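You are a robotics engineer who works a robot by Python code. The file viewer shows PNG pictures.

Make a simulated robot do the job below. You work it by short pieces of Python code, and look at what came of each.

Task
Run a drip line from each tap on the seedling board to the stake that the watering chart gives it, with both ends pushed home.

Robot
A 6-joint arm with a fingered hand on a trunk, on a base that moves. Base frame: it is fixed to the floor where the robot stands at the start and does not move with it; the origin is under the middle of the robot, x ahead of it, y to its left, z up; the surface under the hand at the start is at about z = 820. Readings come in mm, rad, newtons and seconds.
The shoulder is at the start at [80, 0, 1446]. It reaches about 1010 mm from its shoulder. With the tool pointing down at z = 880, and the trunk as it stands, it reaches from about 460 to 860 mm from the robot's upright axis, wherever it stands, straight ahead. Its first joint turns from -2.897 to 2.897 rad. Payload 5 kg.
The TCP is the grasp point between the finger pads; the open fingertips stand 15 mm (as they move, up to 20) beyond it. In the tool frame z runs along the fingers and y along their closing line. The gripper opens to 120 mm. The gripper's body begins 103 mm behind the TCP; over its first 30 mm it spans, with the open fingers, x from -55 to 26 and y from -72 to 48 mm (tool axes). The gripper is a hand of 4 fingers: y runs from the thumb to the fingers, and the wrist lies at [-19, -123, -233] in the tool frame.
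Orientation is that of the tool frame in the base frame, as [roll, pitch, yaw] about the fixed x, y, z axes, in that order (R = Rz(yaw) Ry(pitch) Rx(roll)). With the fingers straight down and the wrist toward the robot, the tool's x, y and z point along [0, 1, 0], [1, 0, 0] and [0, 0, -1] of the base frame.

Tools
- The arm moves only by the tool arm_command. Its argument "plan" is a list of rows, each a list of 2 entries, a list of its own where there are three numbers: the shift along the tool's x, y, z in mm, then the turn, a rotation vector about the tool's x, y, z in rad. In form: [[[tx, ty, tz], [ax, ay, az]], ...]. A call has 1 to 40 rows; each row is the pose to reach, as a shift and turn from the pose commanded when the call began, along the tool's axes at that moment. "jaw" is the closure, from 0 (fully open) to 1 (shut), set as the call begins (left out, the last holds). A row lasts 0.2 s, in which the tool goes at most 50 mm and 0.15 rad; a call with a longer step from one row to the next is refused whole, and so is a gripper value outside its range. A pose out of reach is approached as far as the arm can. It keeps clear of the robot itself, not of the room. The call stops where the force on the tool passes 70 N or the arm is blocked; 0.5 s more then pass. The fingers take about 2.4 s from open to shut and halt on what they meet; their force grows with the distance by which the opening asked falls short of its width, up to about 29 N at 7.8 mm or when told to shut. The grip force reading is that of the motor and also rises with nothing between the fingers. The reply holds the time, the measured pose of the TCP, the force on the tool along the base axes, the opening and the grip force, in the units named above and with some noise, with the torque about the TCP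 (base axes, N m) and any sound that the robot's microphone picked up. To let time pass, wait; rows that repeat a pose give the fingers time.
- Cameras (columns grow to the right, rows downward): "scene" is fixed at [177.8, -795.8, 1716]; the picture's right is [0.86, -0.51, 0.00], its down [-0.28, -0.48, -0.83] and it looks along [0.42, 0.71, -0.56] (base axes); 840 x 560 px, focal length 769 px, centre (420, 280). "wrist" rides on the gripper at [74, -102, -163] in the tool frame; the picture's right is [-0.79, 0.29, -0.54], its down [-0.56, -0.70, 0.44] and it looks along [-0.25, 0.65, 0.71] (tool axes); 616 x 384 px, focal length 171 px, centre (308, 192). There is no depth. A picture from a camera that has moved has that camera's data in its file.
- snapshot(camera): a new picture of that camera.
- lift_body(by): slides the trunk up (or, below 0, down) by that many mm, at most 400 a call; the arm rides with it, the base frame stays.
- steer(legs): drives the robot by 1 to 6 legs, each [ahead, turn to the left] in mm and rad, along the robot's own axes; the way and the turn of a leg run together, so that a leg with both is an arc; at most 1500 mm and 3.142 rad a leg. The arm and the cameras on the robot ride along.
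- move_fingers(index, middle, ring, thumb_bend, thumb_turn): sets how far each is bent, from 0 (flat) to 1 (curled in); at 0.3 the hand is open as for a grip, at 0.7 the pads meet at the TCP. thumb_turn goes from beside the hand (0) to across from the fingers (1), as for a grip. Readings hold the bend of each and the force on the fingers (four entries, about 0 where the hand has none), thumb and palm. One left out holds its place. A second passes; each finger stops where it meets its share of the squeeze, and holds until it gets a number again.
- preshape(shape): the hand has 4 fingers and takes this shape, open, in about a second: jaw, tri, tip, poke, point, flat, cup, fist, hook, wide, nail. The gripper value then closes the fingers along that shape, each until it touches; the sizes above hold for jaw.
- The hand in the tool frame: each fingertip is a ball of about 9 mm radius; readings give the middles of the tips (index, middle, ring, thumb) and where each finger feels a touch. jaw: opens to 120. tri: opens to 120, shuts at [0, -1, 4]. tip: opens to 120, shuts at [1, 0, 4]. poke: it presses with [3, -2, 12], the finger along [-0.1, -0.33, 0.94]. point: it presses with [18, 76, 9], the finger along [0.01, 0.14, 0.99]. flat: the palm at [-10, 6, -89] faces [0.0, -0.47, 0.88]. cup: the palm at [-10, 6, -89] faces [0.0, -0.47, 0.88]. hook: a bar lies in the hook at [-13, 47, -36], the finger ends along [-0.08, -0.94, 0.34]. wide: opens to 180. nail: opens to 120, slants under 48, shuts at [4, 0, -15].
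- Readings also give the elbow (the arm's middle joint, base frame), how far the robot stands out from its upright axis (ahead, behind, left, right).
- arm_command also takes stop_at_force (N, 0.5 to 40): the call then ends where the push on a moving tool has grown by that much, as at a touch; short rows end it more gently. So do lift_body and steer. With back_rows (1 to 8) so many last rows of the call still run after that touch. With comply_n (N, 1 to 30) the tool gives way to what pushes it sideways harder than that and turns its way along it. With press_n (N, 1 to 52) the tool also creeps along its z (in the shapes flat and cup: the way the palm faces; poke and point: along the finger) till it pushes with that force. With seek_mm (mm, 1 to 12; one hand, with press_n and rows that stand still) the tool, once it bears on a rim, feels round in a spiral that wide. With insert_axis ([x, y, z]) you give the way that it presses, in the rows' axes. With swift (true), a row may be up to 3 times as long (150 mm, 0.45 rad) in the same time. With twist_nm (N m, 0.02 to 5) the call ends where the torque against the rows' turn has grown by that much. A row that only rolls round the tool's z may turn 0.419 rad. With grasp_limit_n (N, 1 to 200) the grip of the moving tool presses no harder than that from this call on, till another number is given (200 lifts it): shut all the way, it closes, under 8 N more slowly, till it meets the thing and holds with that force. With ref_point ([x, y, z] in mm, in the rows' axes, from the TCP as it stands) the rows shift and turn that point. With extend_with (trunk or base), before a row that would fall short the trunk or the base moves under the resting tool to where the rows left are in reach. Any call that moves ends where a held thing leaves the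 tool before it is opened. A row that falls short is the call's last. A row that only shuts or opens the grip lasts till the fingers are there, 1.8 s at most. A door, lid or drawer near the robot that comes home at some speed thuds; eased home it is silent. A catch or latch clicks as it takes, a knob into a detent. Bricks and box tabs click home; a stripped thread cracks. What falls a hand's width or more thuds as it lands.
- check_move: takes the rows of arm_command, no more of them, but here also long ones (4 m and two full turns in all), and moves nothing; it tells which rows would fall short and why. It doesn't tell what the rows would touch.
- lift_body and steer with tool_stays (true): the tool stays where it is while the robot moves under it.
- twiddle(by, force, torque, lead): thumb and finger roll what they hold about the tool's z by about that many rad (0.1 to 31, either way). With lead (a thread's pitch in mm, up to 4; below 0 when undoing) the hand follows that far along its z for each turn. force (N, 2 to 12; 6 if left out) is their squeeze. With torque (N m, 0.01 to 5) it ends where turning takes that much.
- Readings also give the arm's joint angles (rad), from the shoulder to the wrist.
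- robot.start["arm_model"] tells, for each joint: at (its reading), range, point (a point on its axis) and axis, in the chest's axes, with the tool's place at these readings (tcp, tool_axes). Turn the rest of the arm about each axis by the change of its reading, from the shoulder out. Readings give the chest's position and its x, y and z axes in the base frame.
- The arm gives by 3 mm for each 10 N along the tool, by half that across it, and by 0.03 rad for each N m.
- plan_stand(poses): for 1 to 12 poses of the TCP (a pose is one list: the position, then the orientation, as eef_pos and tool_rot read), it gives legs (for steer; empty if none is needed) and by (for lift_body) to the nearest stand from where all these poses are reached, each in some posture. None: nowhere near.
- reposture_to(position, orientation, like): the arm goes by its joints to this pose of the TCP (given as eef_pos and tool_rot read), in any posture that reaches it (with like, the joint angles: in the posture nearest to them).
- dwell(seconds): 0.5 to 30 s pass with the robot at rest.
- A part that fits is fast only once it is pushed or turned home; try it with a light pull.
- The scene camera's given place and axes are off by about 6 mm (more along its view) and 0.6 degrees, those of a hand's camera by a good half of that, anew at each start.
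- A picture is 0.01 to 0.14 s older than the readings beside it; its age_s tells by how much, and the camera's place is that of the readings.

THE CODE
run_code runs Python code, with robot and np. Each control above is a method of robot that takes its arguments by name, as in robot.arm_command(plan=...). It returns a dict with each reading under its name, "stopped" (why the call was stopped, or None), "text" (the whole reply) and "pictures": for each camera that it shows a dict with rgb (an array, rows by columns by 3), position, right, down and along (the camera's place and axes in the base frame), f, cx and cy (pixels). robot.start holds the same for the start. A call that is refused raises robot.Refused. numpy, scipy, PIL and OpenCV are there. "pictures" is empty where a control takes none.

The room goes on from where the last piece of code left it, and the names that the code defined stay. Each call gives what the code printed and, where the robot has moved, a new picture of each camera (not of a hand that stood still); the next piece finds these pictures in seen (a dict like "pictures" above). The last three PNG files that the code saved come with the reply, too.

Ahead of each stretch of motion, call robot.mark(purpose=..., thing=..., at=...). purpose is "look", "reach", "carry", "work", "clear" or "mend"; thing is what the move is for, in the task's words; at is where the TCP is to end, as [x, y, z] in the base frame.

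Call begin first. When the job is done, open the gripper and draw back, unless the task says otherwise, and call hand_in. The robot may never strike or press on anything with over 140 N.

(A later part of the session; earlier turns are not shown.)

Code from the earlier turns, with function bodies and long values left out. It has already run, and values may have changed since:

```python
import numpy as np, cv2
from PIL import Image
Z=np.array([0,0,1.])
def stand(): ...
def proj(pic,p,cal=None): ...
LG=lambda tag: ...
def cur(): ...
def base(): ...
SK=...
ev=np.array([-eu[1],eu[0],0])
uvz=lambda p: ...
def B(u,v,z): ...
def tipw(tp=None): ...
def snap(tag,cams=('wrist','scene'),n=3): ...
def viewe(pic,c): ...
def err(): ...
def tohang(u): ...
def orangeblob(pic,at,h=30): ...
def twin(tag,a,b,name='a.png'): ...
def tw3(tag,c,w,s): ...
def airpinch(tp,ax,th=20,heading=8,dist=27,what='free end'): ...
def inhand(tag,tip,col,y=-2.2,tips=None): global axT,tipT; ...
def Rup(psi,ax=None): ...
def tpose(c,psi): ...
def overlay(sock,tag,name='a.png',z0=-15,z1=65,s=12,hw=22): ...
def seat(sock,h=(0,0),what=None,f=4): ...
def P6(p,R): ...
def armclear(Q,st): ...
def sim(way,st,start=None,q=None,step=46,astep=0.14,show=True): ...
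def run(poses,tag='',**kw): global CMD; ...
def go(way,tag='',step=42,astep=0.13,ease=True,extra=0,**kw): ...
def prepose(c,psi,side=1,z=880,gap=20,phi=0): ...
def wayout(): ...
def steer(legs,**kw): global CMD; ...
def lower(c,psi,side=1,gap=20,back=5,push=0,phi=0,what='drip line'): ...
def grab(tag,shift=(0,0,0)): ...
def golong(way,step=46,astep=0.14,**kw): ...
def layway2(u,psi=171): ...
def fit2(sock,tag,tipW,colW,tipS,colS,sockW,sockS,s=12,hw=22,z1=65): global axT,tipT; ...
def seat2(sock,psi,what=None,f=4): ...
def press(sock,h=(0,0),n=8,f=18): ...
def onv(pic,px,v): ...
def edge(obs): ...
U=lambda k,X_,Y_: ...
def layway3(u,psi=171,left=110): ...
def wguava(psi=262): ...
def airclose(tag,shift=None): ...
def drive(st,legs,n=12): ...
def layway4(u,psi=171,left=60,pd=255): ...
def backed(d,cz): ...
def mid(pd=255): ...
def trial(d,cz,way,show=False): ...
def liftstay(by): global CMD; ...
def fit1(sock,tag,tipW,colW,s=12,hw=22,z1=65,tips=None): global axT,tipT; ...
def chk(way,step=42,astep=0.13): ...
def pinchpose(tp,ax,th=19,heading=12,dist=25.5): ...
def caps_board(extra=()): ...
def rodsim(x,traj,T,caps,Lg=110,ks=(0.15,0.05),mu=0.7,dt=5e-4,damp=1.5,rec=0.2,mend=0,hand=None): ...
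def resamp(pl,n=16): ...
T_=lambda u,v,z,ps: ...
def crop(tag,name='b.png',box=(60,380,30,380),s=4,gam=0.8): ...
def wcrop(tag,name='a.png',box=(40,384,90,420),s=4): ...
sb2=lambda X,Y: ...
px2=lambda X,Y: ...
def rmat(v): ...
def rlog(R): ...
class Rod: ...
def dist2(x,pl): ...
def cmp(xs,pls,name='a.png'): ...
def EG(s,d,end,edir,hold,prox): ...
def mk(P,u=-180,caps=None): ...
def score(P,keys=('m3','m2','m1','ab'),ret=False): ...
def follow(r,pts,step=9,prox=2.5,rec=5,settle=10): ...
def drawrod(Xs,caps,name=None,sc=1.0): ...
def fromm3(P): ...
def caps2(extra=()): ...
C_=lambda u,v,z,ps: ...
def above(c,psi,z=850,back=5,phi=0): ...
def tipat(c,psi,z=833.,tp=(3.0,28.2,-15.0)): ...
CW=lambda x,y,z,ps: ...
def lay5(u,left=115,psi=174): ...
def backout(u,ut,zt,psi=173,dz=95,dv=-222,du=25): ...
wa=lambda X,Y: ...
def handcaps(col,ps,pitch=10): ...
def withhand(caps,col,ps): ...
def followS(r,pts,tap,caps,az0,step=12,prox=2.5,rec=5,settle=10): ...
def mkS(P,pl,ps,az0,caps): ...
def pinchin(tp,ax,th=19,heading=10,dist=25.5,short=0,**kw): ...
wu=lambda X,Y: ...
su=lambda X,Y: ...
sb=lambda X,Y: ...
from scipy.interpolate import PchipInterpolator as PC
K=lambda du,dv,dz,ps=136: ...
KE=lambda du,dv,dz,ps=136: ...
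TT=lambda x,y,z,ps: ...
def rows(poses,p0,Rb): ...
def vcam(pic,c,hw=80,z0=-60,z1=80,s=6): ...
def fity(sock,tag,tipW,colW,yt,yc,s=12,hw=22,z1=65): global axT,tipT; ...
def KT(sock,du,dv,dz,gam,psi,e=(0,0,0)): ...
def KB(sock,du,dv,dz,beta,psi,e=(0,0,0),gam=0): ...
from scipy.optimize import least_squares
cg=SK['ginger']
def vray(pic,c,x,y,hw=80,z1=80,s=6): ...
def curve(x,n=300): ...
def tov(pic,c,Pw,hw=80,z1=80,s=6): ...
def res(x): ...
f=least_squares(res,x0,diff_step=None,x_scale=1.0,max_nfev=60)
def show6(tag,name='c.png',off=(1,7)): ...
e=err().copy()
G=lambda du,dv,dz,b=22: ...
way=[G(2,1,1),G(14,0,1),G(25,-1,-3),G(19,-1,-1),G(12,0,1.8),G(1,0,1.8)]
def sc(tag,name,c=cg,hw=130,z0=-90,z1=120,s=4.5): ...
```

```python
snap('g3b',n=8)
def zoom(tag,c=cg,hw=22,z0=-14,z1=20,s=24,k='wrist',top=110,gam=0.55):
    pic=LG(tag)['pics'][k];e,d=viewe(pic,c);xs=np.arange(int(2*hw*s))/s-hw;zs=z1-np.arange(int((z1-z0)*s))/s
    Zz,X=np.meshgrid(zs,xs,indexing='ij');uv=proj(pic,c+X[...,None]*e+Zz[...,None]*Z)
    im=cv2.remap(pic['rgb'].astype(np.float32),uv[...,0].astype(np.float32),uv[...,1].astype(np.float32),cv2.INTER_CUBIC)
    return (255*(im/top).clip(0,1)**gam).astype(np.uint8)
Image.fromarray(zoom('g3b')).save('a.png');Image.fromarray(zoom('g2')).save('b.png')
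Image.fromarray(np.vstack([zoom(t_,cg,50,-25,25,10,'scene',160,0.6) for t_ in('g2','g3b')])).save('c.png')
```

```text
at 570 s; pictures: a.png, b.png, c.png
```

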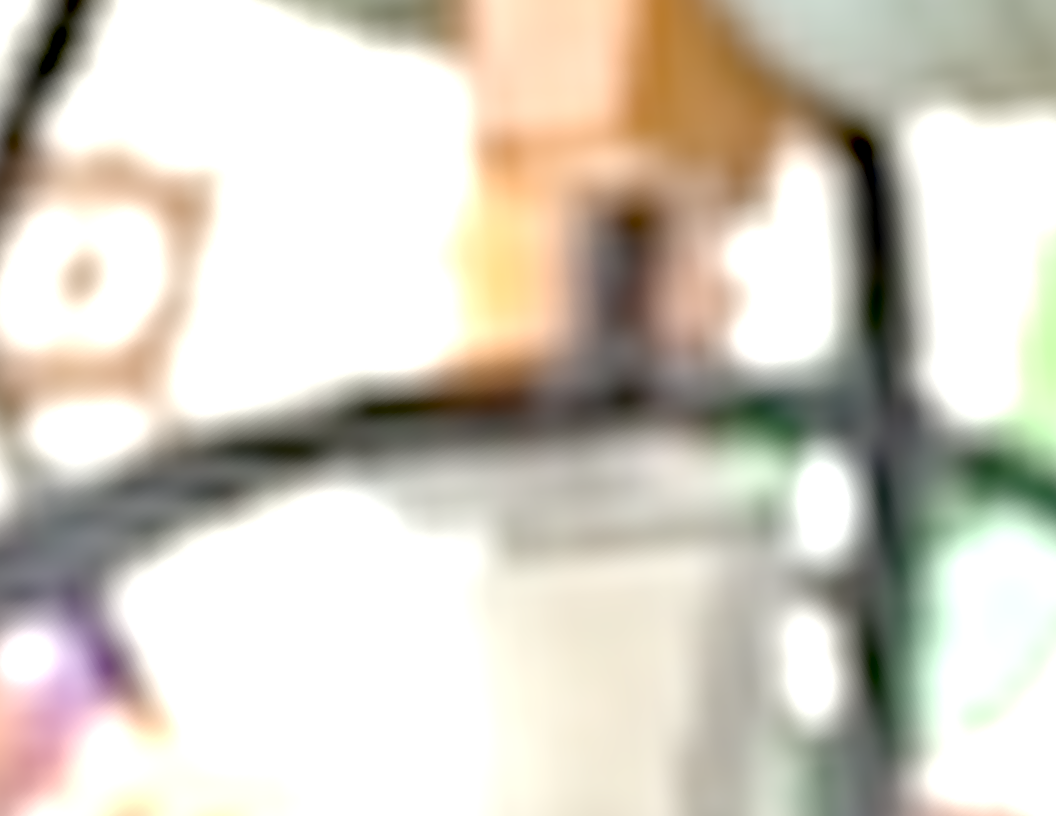

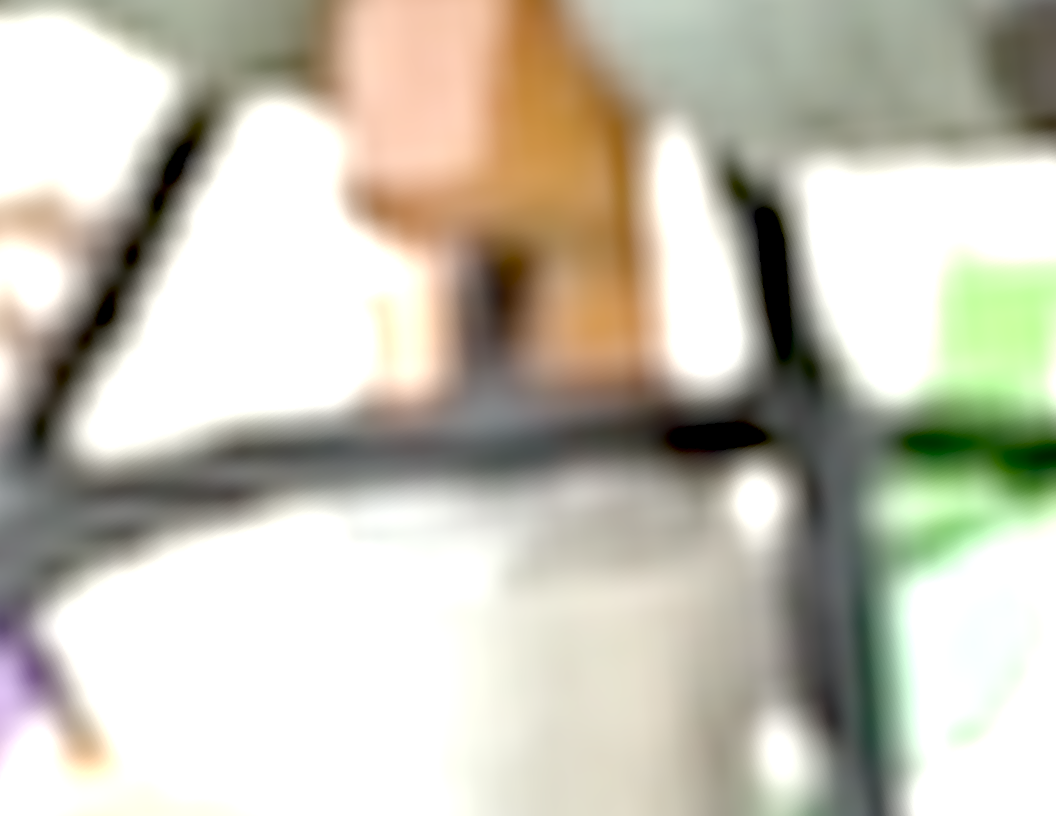

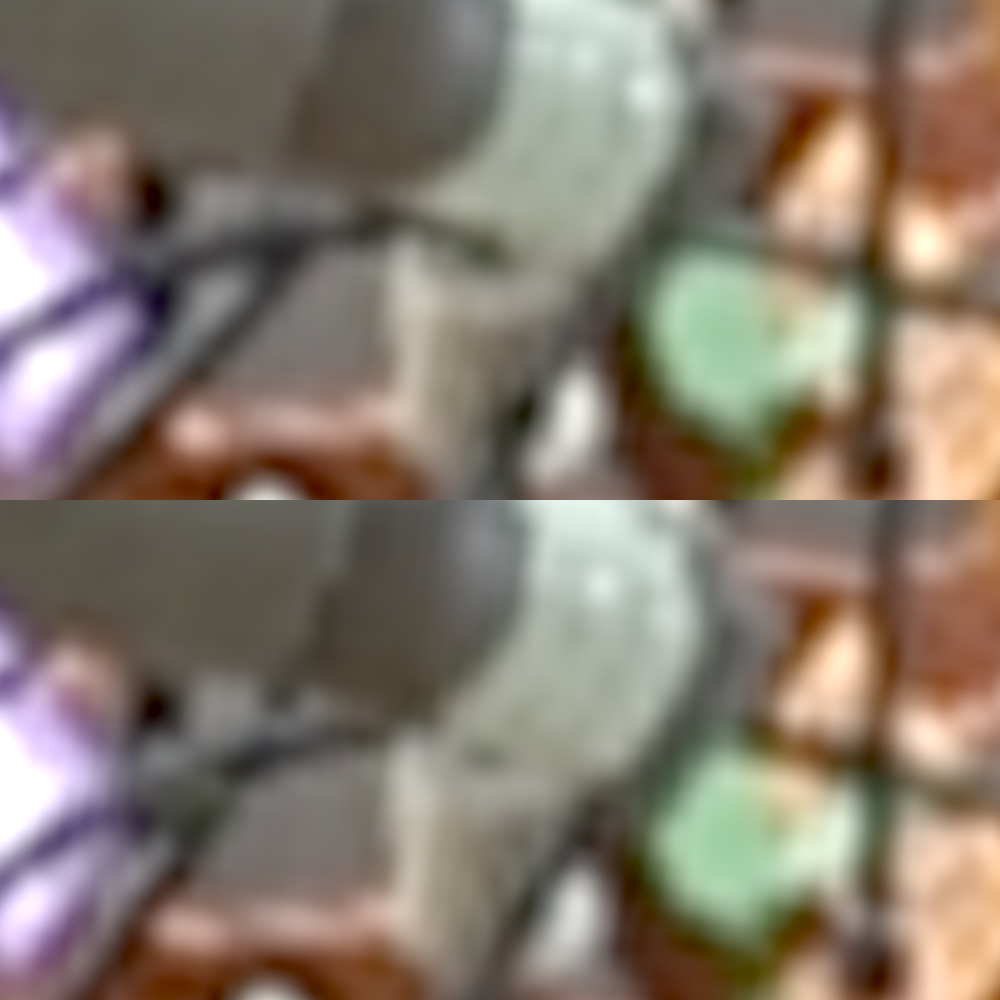

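```python
Image.fromarray(zoom('g3b',cg,70,-45,25,8,'wrist',200,0.7)).save('a.png')
Image.fromarray(zoom('g3b',cg+20*ev,90,-50,30,6.5,'scene',160,0.6)).save('b.png')
```

```text
at 570 s; pictures: a.png, b.png
```

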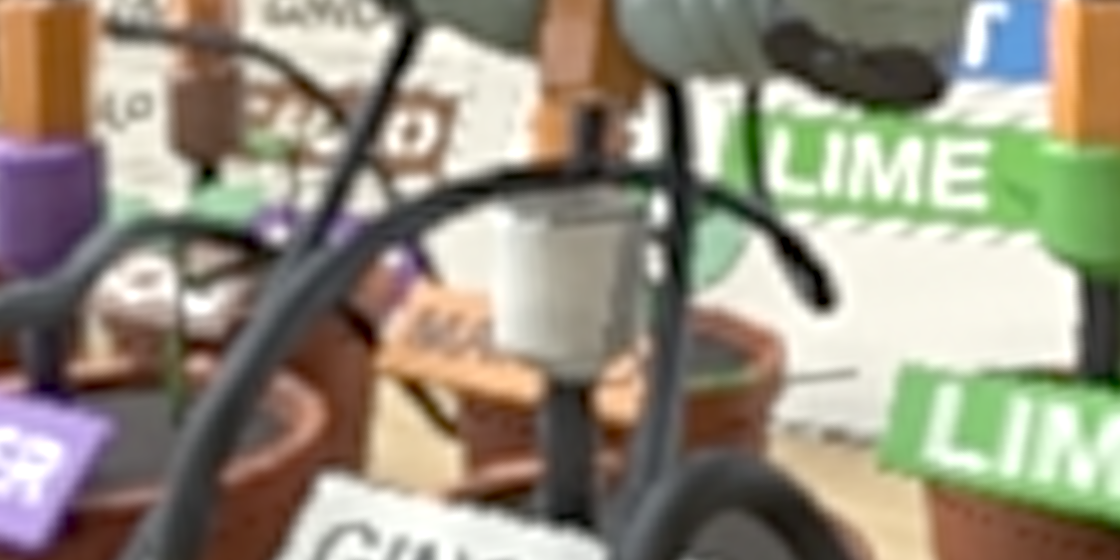

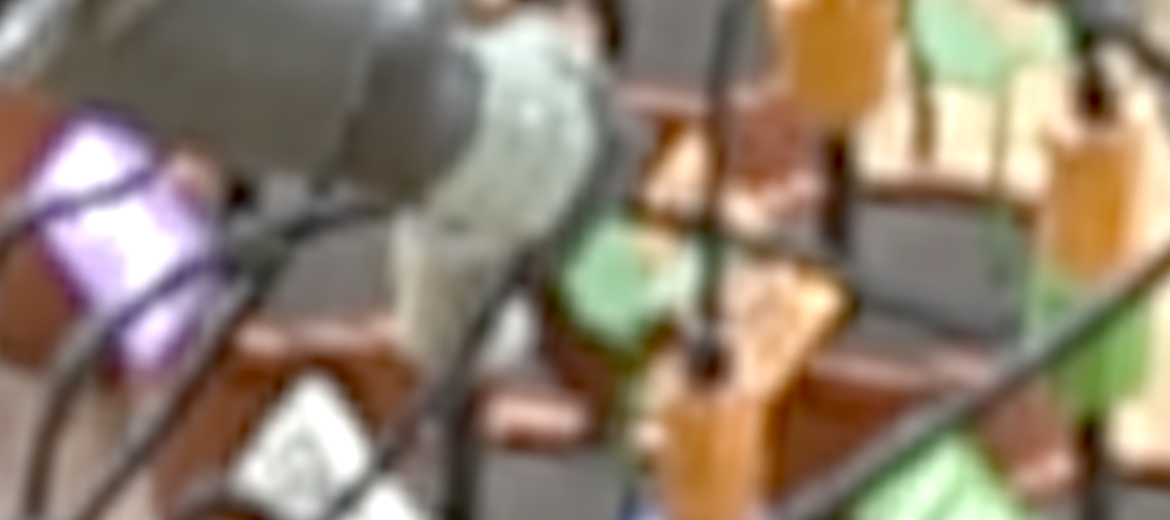

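```python
l=LG('g3b');Wg=l['pics']['wrist'];Sg=l['pics']['scene']
wpts=np.array([(178,555),(200,460),(245,360),(310,280),(390,220),(470,187),(540,174),(620,173),(700,190),(760,218),(805,262),(825,300)],float)
spts=np.array([(36,500),(48,420),(100,335),(170,285),(250,245),(330,220),(385,211),(650,217),(750,243),(830,268),(910,305),(980,330)],float)
Pv=np.array([2,8,18,32,50,70,90,110,130,150.])
def curve2(x,n=400):
    vv=np.linspace(2,150,n);return np.array([B(a,b,c_) for a,b,c_ in zip(PC(Pv,x[:10])(vv),vv,PC(Pv,x[10:])(vv))])
def res(x):
    Cv=curve2(x);r=[]
    q=tov(Wg,cg,Cv,70,25,8)+[8,9]
    for p_ in wpts[1:-1]: r.append(np.linalg.norm(q-p_,axis=1).min()/8)
    q=tov(Sg,cg+20*ev,Cv,90,30,6.5)+[-5,2]
    for p_ in spts[2:]: r.append(np.linalg.norm(q-p_,axis=1).min()/6.5*0.8)
    r+=list(np.diff(np.diff(x[:10])/np.diff(Pv))*4)+list(np.diff(np.diff(x[10:])/np.diff(Pv))[2:]*1)+[(x[0]+135)*0.5]
    return np.array(r)
x0=np.r_[[-135,-135,-135,-135,-134,-134,-134,-134,-134,-134],[925,934,941,946,948,947,943,936,927,918]]
f2=least_squares(res,x0,max_nfev=80);print(np.round(f2.fun,1))
print(np.round(np.c_[Pv-69,f2.x[:10]+132.8,f2.x[10:]-944.6],1))
print(tov(Sg,cg+20*ev,cg[None],90,30,6.5))
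```

```text
[ 0.2  0.2  0.7  0.6  0.6  0.3  0.1  0.   0.2  0.6  0.3  0.9  1.   0.5  0.4  0.1  0.2  0.6  0.2  0.7  0.1  0.2  0.  -0.2 -0.  -0.1  0.   0.9 -0.3 -0.2 -0.1
 -0.1 -0.2  0.  -0.2]
[[ -67.    -2.6 -180.4]
 [ -61.    -2.4  -10.6]
 [ -51.    -1.8   -2. ]
 [ -37.    -0.     4.3]
 [ -19.     2.3    6.4]
 [   1.     4.     4.8]
 [  21.     5.4    0.3]
 [  41.     6.3   -6.7]
 [  61.     7.3  -17.1]
 [  81.    12.9  -26.7]]
[[464.6 220.5]]
at 570 s; pictures: none, as the robot has not moved
```

```python
e=err().copy();print(e)
way=[G(1.5,0,8),G(3,0,13),G(12,0,13)]
robot.mark(purpose='mend',thing='drip line 3: move line 6 off the ginger stake',at=[float(v) for v in way[-1][0]])
go(way,step=7,ease=False,stop_at_force=3)
snap('g4',n=6);print(uvz(tipw())-uvz(SK['ginger']))
Image.fromarray(zoom('g4',cg,70,-45,35,8,'wrist',200,0.7)).save('a.png')
Image.fromarray(zoom('g4',cg+20*ev,90,-50,30,6.5,'scene',160,0.6)).save('b.png')
```

```text
[ 3.2 -2.5 -0.1]
rows 3 margin 0.79 maxjump 0.01 elbow z 902 wrist z 1096 end q [-0.12, 0.62, 0.0, 1.68, 0.63, -1.22, -1.51]
t 571.7 pos [567.5 684.5 973.2] psi,phi 183.6 -54.9 F [0.6, 0.5, -0.3] T [0.02, 0.02, 0.01] w 4.8 gf 29.3 ff [27.0, 0.0, 0.1, 0.0, 26.9, 0.0] stopped None
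  tips [5.6, 9.6, -14.7] [-0.1, -16.6, -16.7] q [-0.11, 0.623, 0.0, 1.674, 0.635, -1.229, -1.511] chest z 1212.6
  | touch: [[5.0, 3.4, -14.9], -, -, [2.0, -9.9, -16.7]]
  | joints allow a turn about the tool's z of: [4.014, -1.745]
  err [ 2.  -2.7 -0.7] [ 0.1  0.1 -0.2]
[12.6 -1.6 12.1]
at 572 s; pictures: scene, wrist, a.png, b.png
```

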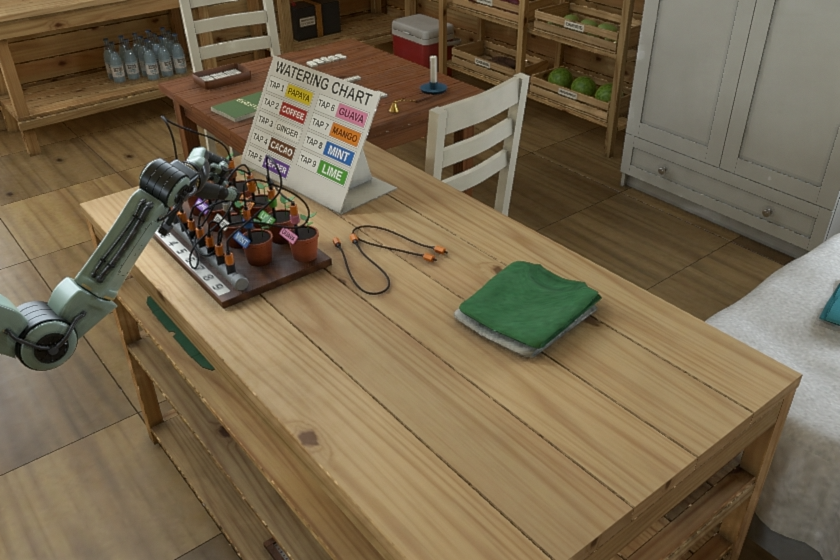

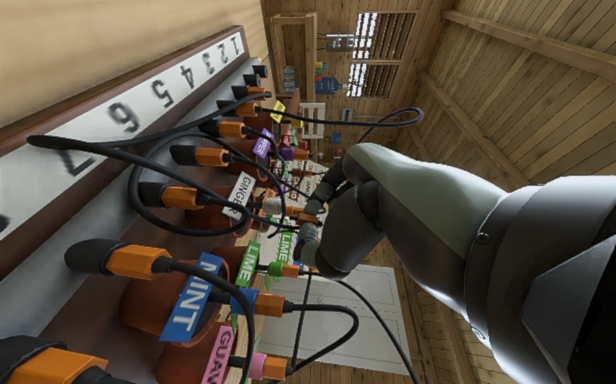

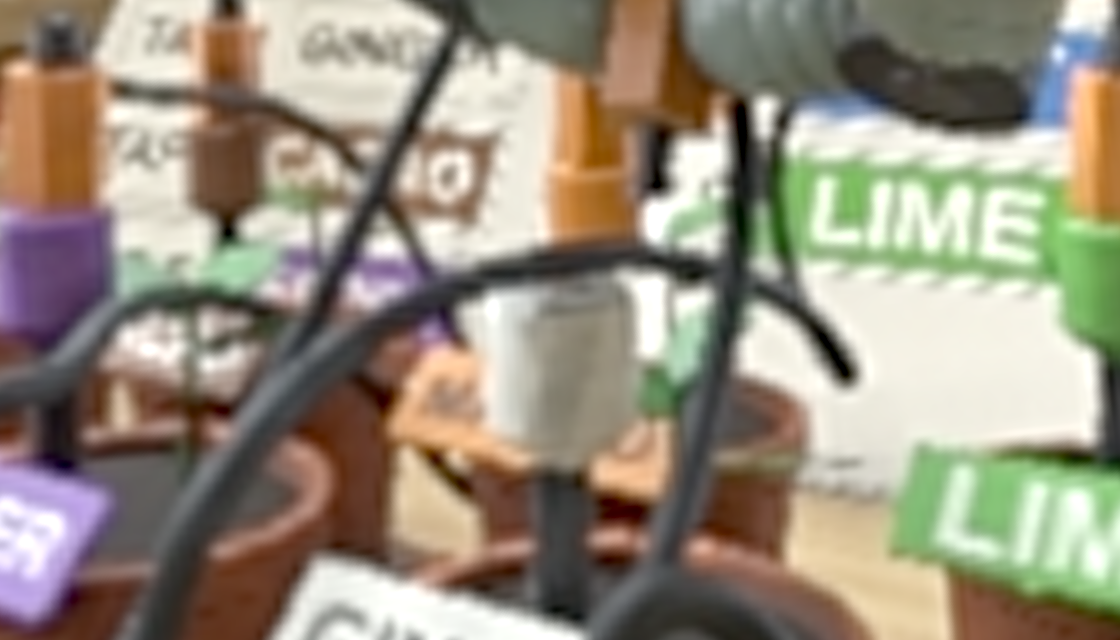

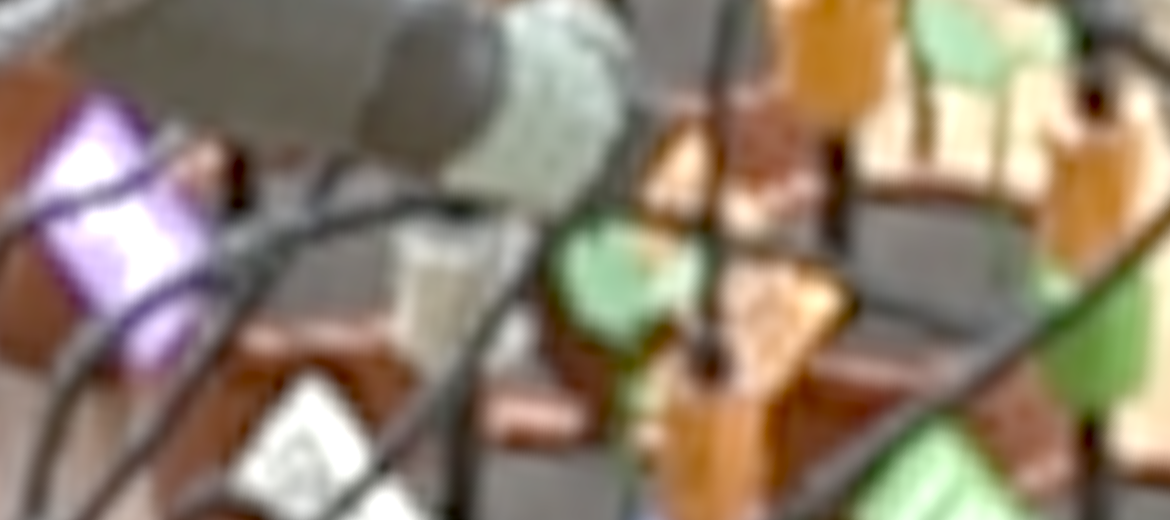

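```python
e=err().copy();print(e)
way=[G(11,-12,8,16),G(8,-19,2.5,10),G(-4,-19,2,8),G(-15,-19,1.5,8),G(-15,-20,-7,8),G(-13,-20,-13,8),G(-4,-20,-13,8)]
t=sim(way,stand(),step=7,astep=0.06)
for p,R_ in (way[-2],way[-1]):
    print([(nm,np.round(uvz(p+R_@q_)-uvz(cg)).tolist()) for nm,q_ in(('thumb',last_tips[3] if False else [0,-16.6,-16.7]),('index',[5.6,9.6,-14.7]),('cam',[74,-102,-163]),('thumb base',[10,-70,-90]),('index knuckle',[7,48,-40]))])
```

```text
[ 1.8 -3.2 -1.1]
rows 12 margin 0.77 maxjump 0.06 elbow z 859 wrist z 1029 end q [-0.16, 0.43, 0.0, 1.78, 0.68, -0.95, -1.72]
   clearance 90 [  -8. -149. 1029.]
[('thumb', [-3.0, -20.0, 12.0]), ('index', [-29.0, -20.0, 11.0]), ('cam', [73.0, -186.0, -21.0]), ('thumb base', [51.0, -94.0, 18.0]), ('index knuckle', [-66.0, -43.0, 26.0])]
[('thumb', [6.0, -20.0, 12.0]), ('index', [-20.0, -20.0, 11.0]), ('cam', [82.0, -186.0, -21.0]), ('thumb base', [60.0, -94.0, 18.0]), ('index knuckle', [-57.0, -43.0, 26.0])]
at 572 s; pictures: none, as the robot has not moved
```

```python
robot.mark(purpose='mend',thing='drip line 3: move line 6 off the ginger stake',at=[float(v) for v in way[-1][0]])
go(way,step=7,astep=0.06,stop_at_force=3)
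snap('g5',n=6);print(uvz(tipw())-uvz(SK['ginger']))
Image.fromarray(zoom('g5',cg,70,-45,35,8,'wrist',200,0.7)).save('a.png')
Image.fromarray(zoom('g5',cg+20*ev,90,-50,30,6.5,'scene',160,0.6)).save('b.png')
```

```text
rows 12 margin 0.77 maxjump 0.06 elbow z 859 wrist z 1029 end q [-0.16, 0.43, 0.0, 1.78, 0.68, -0.95, -1.72]
t 575.3 pos [541.2 701.  953.3] psi,phi 186.2 -69.3 F [-1.3, 3.0, 1.1] T [0.02, 0.07, -0.05] w 4.8 gf 29.1 ff [28.2, 0.1, 0.0, 0.0, 25.7, 0.0] stopped stopped in row 12: the force on the tool changed by as much as was asked; the commanded pose now lies on the row's line, as far along as the tool got
  tips [5.6, 9.6, -14.7] [0.7, -15.1, -16.8] q [-0.161, 0.435, 0.0, 1.775, 0.675, -0.949, -1.721] chest z 1212.6
  | touch: [[4.6, 3.4, -15.3], -, -, [1.2, -10.0, -15.8]]
  | joints allow a turn about the tool's z of: [0.873, -1.92]
  | stopped in row 12: the force on the tool changed by as much as was asked; the commanded pose now lies on the row's line, as far along as the tool got
[ -7.8 -19.6 -12.6]
at 575 s; pictures: scene, wrist, a.png, b.png
```

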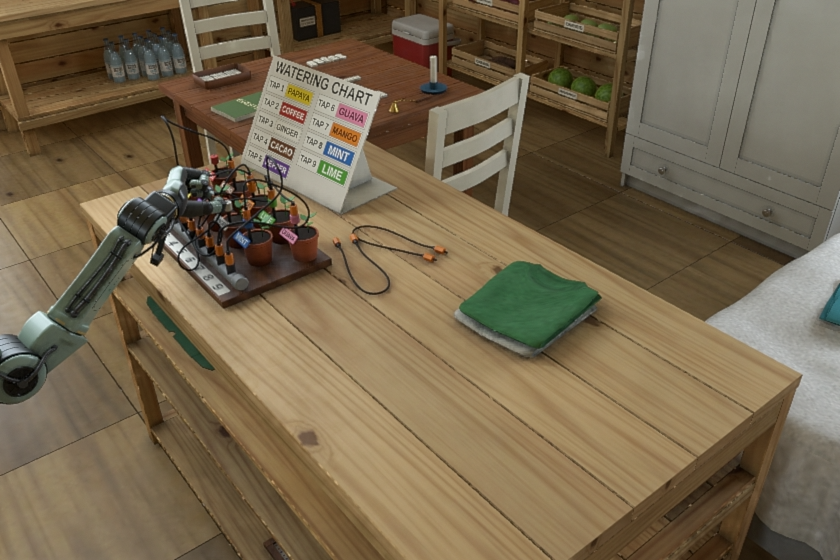

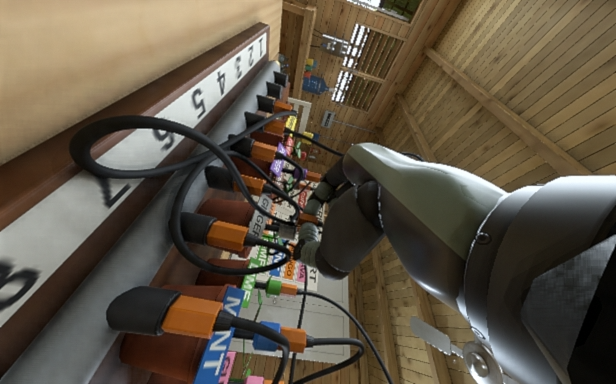

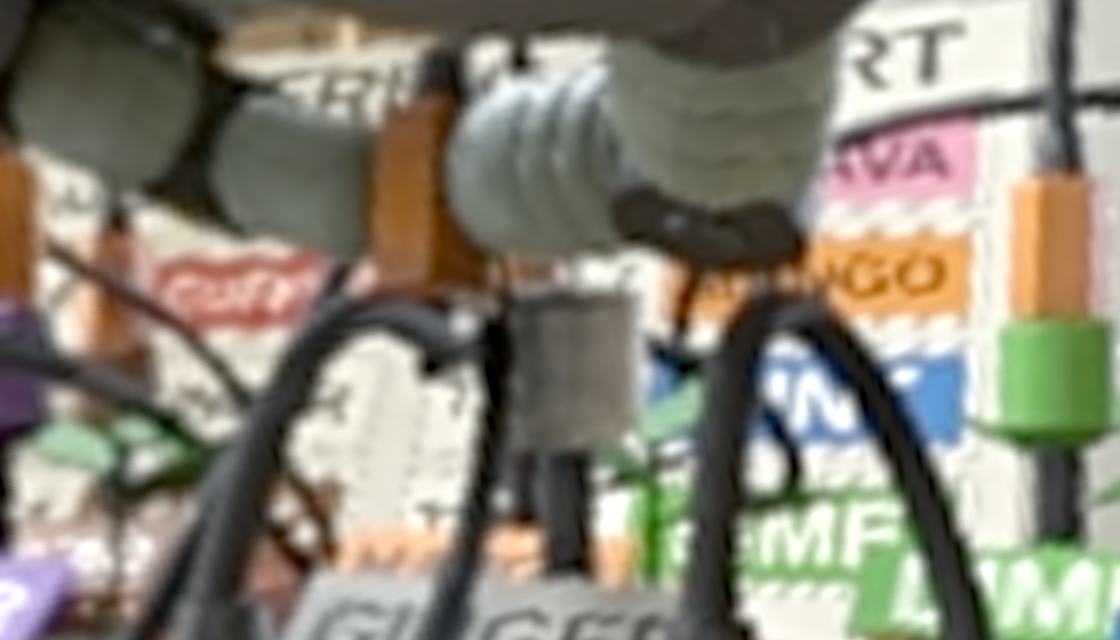

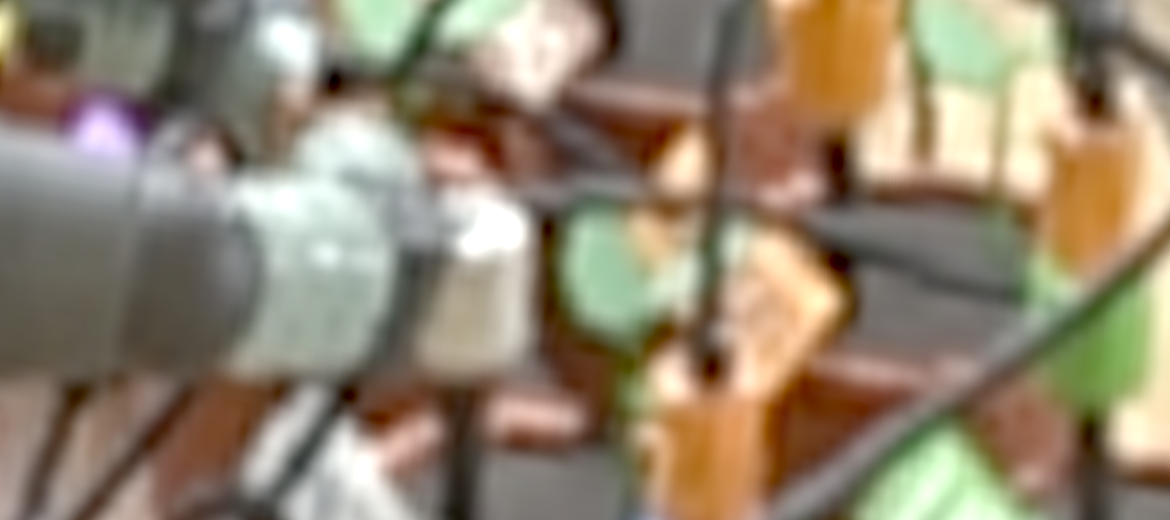

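```python
e=np.array([1.8,-3.0,-0.8])
way=[G(-6,-23.5,-13,8),G(0,-25,-12.5,8),G(0,-25,-6,7),G(0.5,-23,2,5),G(1,-12,4.5,2),G(0,0,4.5,0)]
t=sim(way,stand(),step=6,astep=0.06)
robot.mark(purpose='carry',thing='drip line 3 to the ginger stake',at=[float(v) for v in way[-1][0]])
go(way,step=6,astep=0.06,stop_at_force=4)
snap('g6',n=6);print(uvz(tipw())-uvz(SK['ginger']));overlay('ginger','g6',z0=-20,z1=60)
Image.fromarray(zoom('g6',cg,70,-45,35,8,'wrist',200,0.7)).save('b.png')
Image.fromarray(zoom('g6',cg+20*ev,90,-50,30,6.5,'scene',160,0.6)).save('c.png')
```

```text
rows 10 margin 0.76 maxjump 0.04 elbow z 856 wrist z 1018 end q [-0.15, 0.43, 0.0, 1.73, 0.78, -0.83, -1.89]
   clearance 78 [  -4. -141. 1018.]
rows 10 margin 0.76 maxjump 0.04 elbow z 856 wrist z 1018 end q [-0.15, 0.43, 0.0, 1.73, 0.78, -0.83, -1.89]
t 577.9 pos [558.3 698.6 974. ] psi,phi 188.2 -77.2 F [-0.3, 0.5, -0.2] T [-0.02, 0.01, -0.04] w 4.8 gf 28.9 ff [27.0, 0.0, 0.0, 0.0, 26.8, 0.0] stopped None
  tips [5.6, 9.6, -14.7] [0.1, -15.6, -16.9] q [-0.148, 0.438, 0.0, 1.731, 0.782, -0.834, -1.897] chest z 1212.6
  | touch: [[5.3, 3.8, -14.8], -, -, [2.2, -10.2, -15.9]]
  | joints allow a turn about the tool's z of: [0.873, -1.92]
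  err [0.6 0.1 1. ] [-0.2  0.  -0.2]
[-3.6 -0.8  5.6]
at 578 s; pictures: scene, wrist, a.png, b.png, c.png
```

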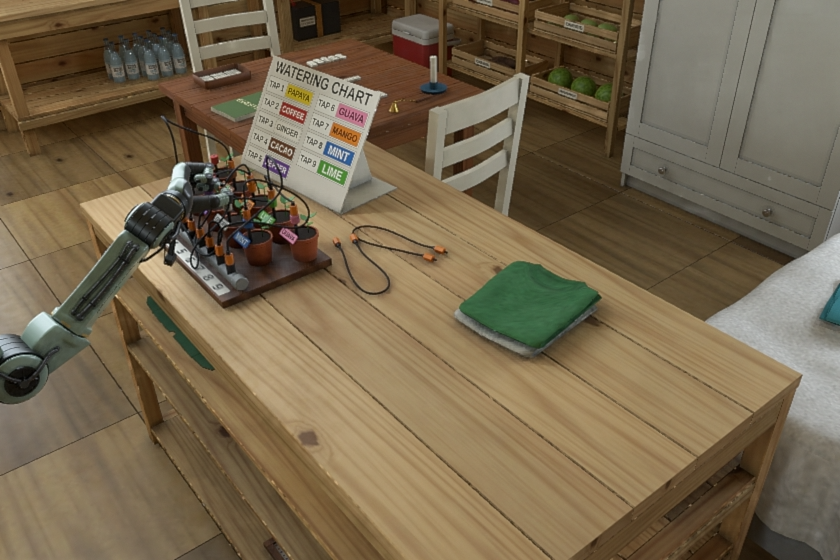

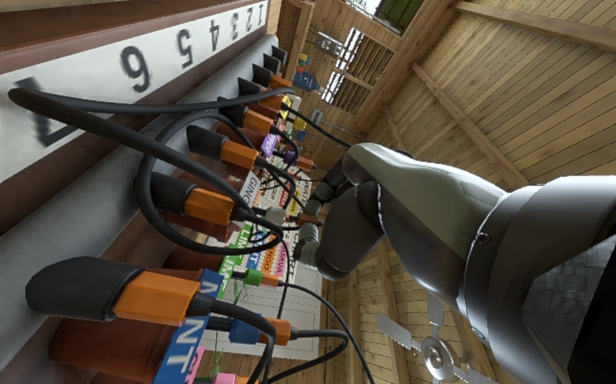

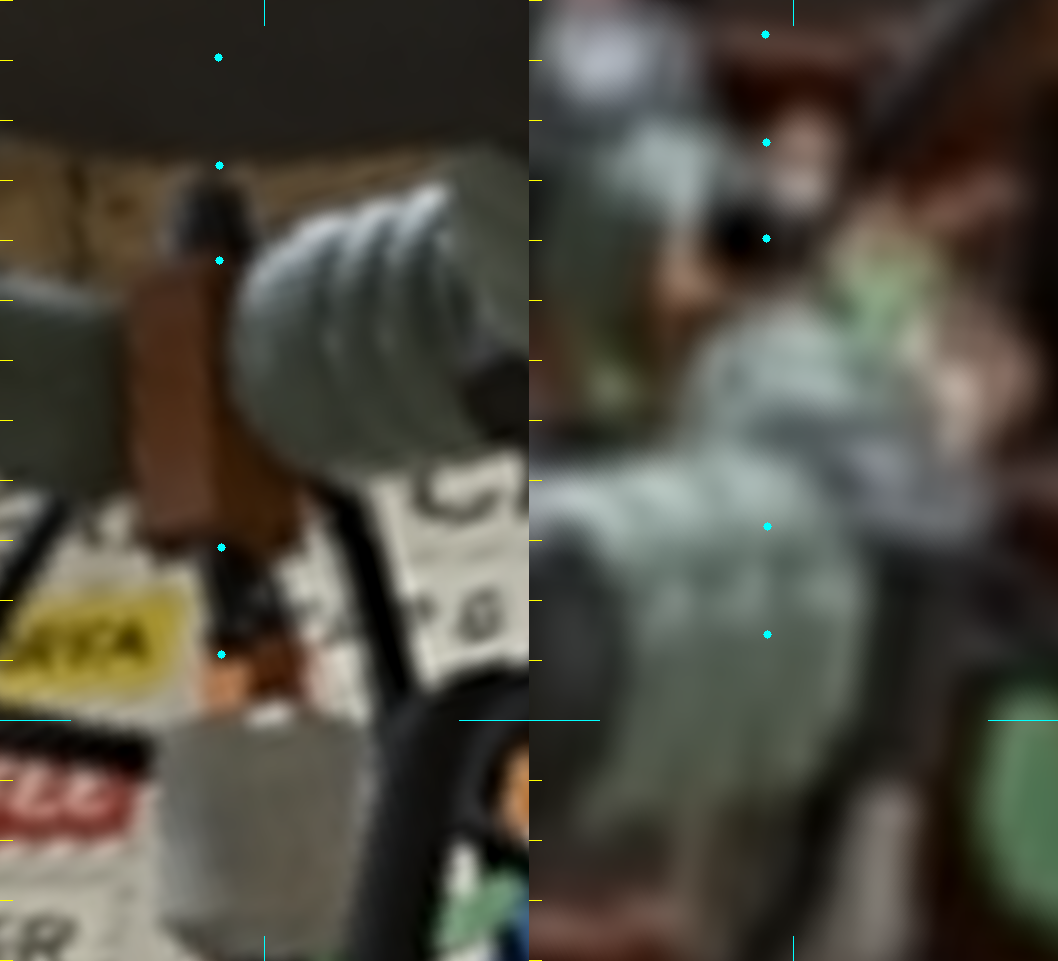

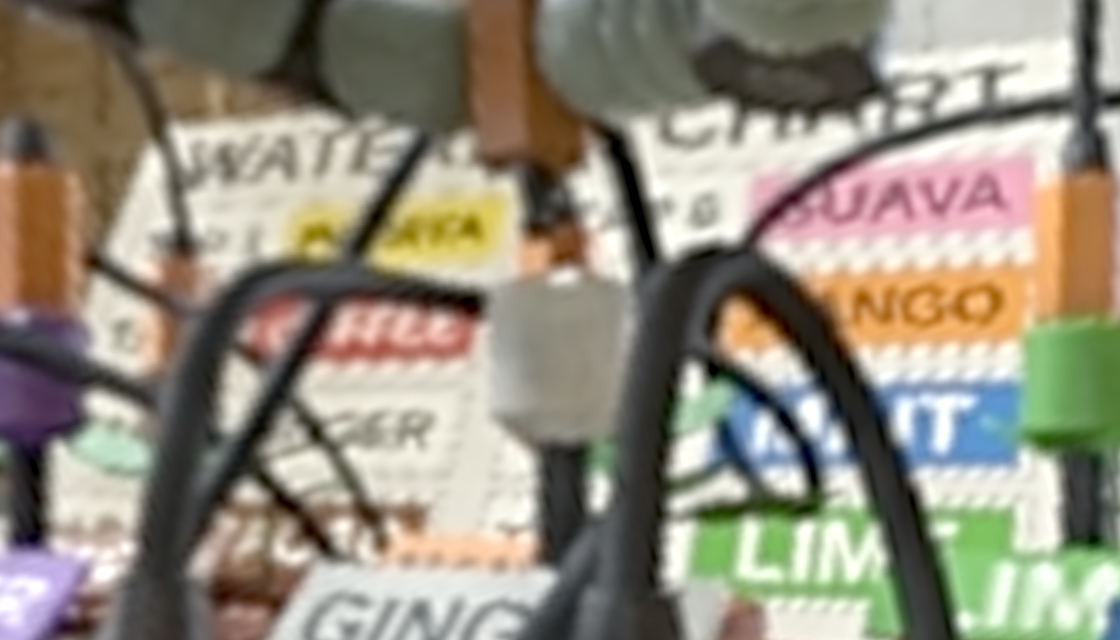

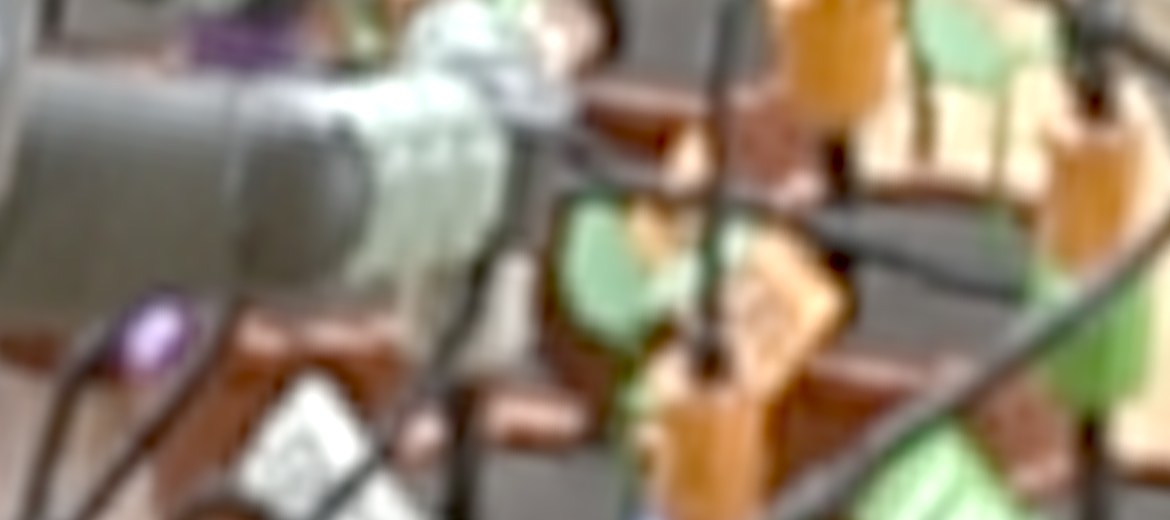

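```python
fit1('ginger','g6',(231,650),(208,180),z1=60,tips=np.array([[5.6,9.6,-14.7],[0,0,0],[0,0,0],[0.3,-16,-16.8]]))
print(err())
seat2('ginger',188,'drip line 3 into the ginger stake')
snap('g7',n=5);overlay('ginger','g7',z0=-20,z1=60)
```

```text
tip off [-0.3  3.2  6.1] lean 4.0 tipT [23.9 -8.2 -8.1] pitch 16.9 side -12.5
[0.4 0.6 0.3]
rows 6 margin 0.84 maxjump 0.04 elbow z 862 wrist z 1016 end q [-0.13, 0.44, 0.0, 1.71, 0.79, -0.87, -1.86]
t 579.6 pos [559.7 695.7 966.8] psi,phi 187.7 -73.4 F [0.7, 0.7, 1.5] T [0.01, -0.01, 0.0] w 4.7 gf 29.5 ff [26.9, 0.0, 0.0, 0.1, 26.4, 0.0] stopped stopped in row 6: the force on the tool changed by as much as was asked; the commanded pose now lies on the row's line, as far along as the tool got
  tips [5.6, 9.6, -14.7] [0.1, -15.6, -16.9] q [-0.136, 0.456, 0.0, 1.721, 0.77, -0.888, -1.833] chest z 1212.6
  | touch: [[3.8, 3.8, -15.5], -, -, [2.0, -9.4, -16.7]]
  | joints allow a turn about the tool's z of: [0.873, -1.92]
  | stopped in row 6: the force on the tool changed by as much as was asked; the commanded pose now lies on the row's line, as far along as the tool got
tip rel [-0.3 -0.1  0.5] axis [-0.0, -0.0, -1.0]
at 580 s; pictures: scene, wrist, a.png
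```

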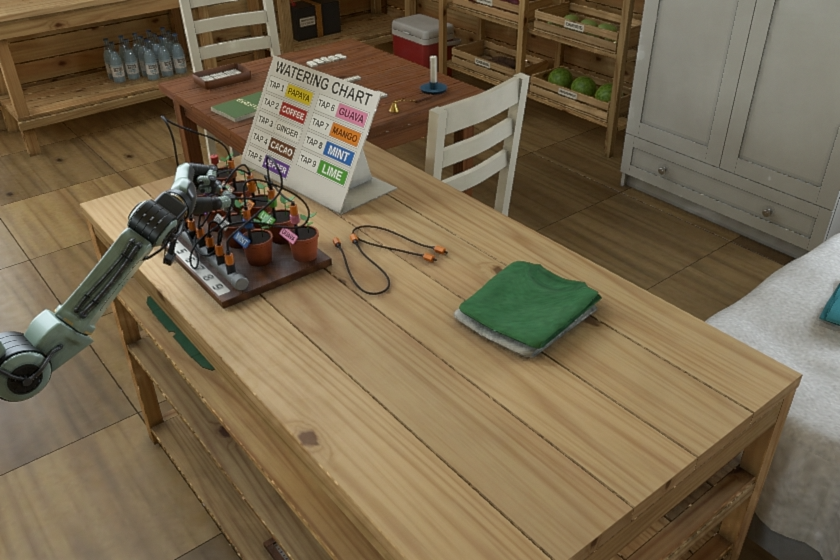

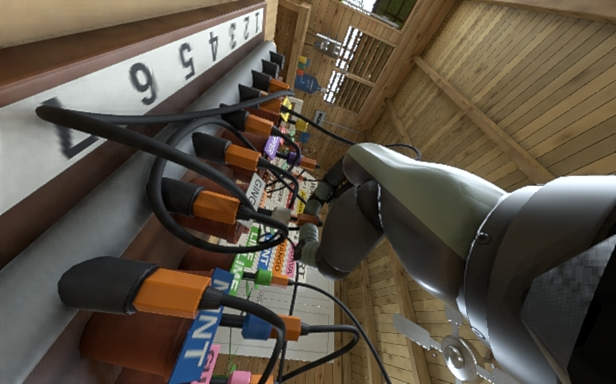

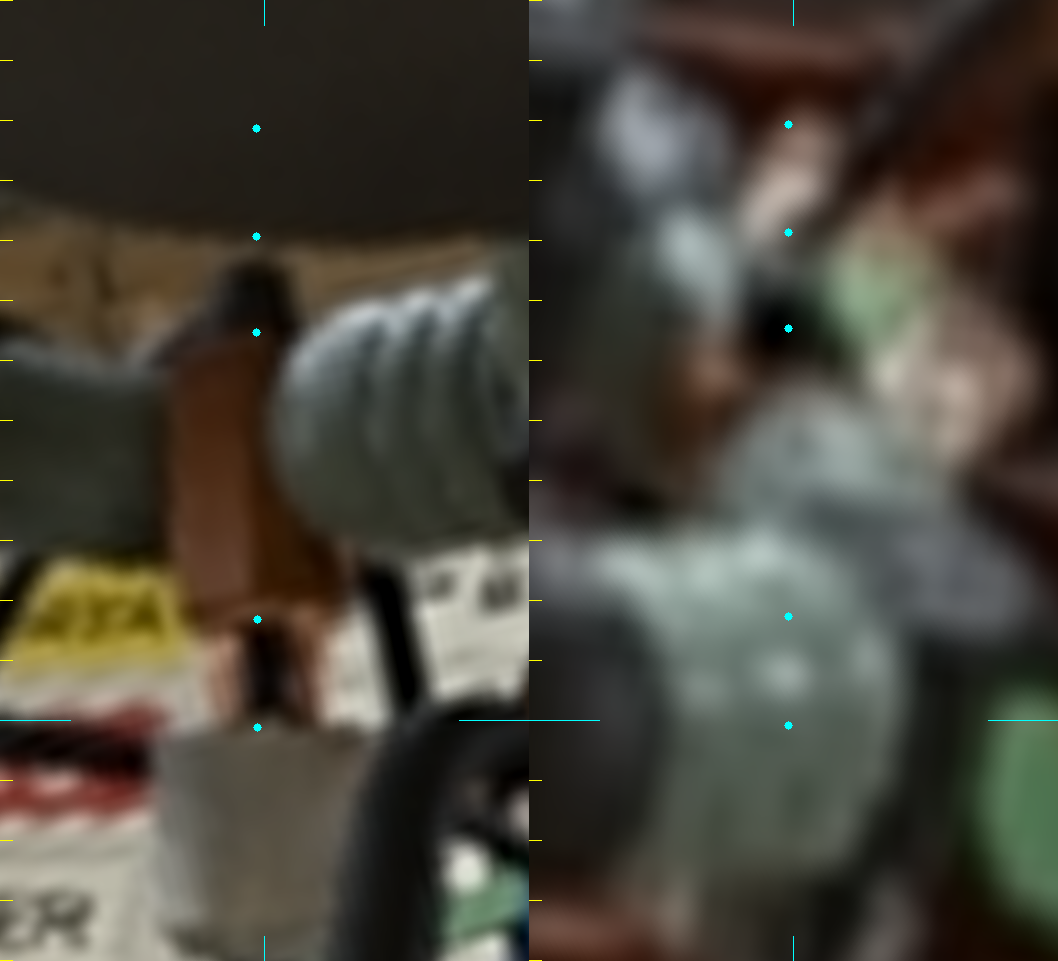

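```python
_,dW=viewe(LG('g7')['pics']['wrist'],cg);dW=dW*[1,1,0];dW/=np.linalg.norm(dW);print(dW)
p0,Rc=cur();R0c=base()[1];sh=-3.0*dW
e=np.array([0.4,0.6,0.3])*0.5
run([(p0+1.5*Z+sh*0.4-e,Rc),(p0+1.0*Z+sh-e,Rc),(p0-1.5*Z+sh-e,Rc),(p0-4*Z+sh-e,Rc),(p0-6.5*Z+sh-e,Rc),(p0-9*Z+sh-e,Rc)],stop_at_force=4)
snap('g8',n=5);print(uvz(tipw())-uvz(cg));overlay('ginger','g8',z0=-20,z1=60)
```

```text
[0.8 0.6 0. ]
rows 6 margin 0.83 maxjump 0.01 elbow z 860 wrist z 1015 end q [-0.14, 0.44, 0.0, 1.72, 0.78, -0.87, -1.85]
t 581.0 pos [556.6 692.5 967.4] psi,phi 187.7 -73.4 F [1.3, 0.7, 1.5] T [0.01, 0.05, -0.01] w 4.2 gf 29.0 ff [26.7, 0.0, 0.0, 0.0, 26.4, 0.0] stopped stopped in row 5: the force on the tool changed by as much as was asked; the commanded pose now lies on the row's line, as far along as the tool got
  tips [6.0, 8.6, -14.0] [0.1, -15.6, -16.9] q [-0.133, 0.449, 0.0, 1.735, 0.768, -0.895, -1.827] chest z 1212.6
  | touch: [[4.0, 3.4, -15.1], -, -, [1.9, -10.3, -15.8]]
  | joints allow a turn about the tool's z of: [0.873, -1.92]
  | stopped in row 5: the force on the tool changed by as much as was asked; the commanded pose now lies on the row's line, as far along as the tool got
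[ 1.6 -3.4  1.3]
at 581 s; pictures: scene, wrist, a.png
```

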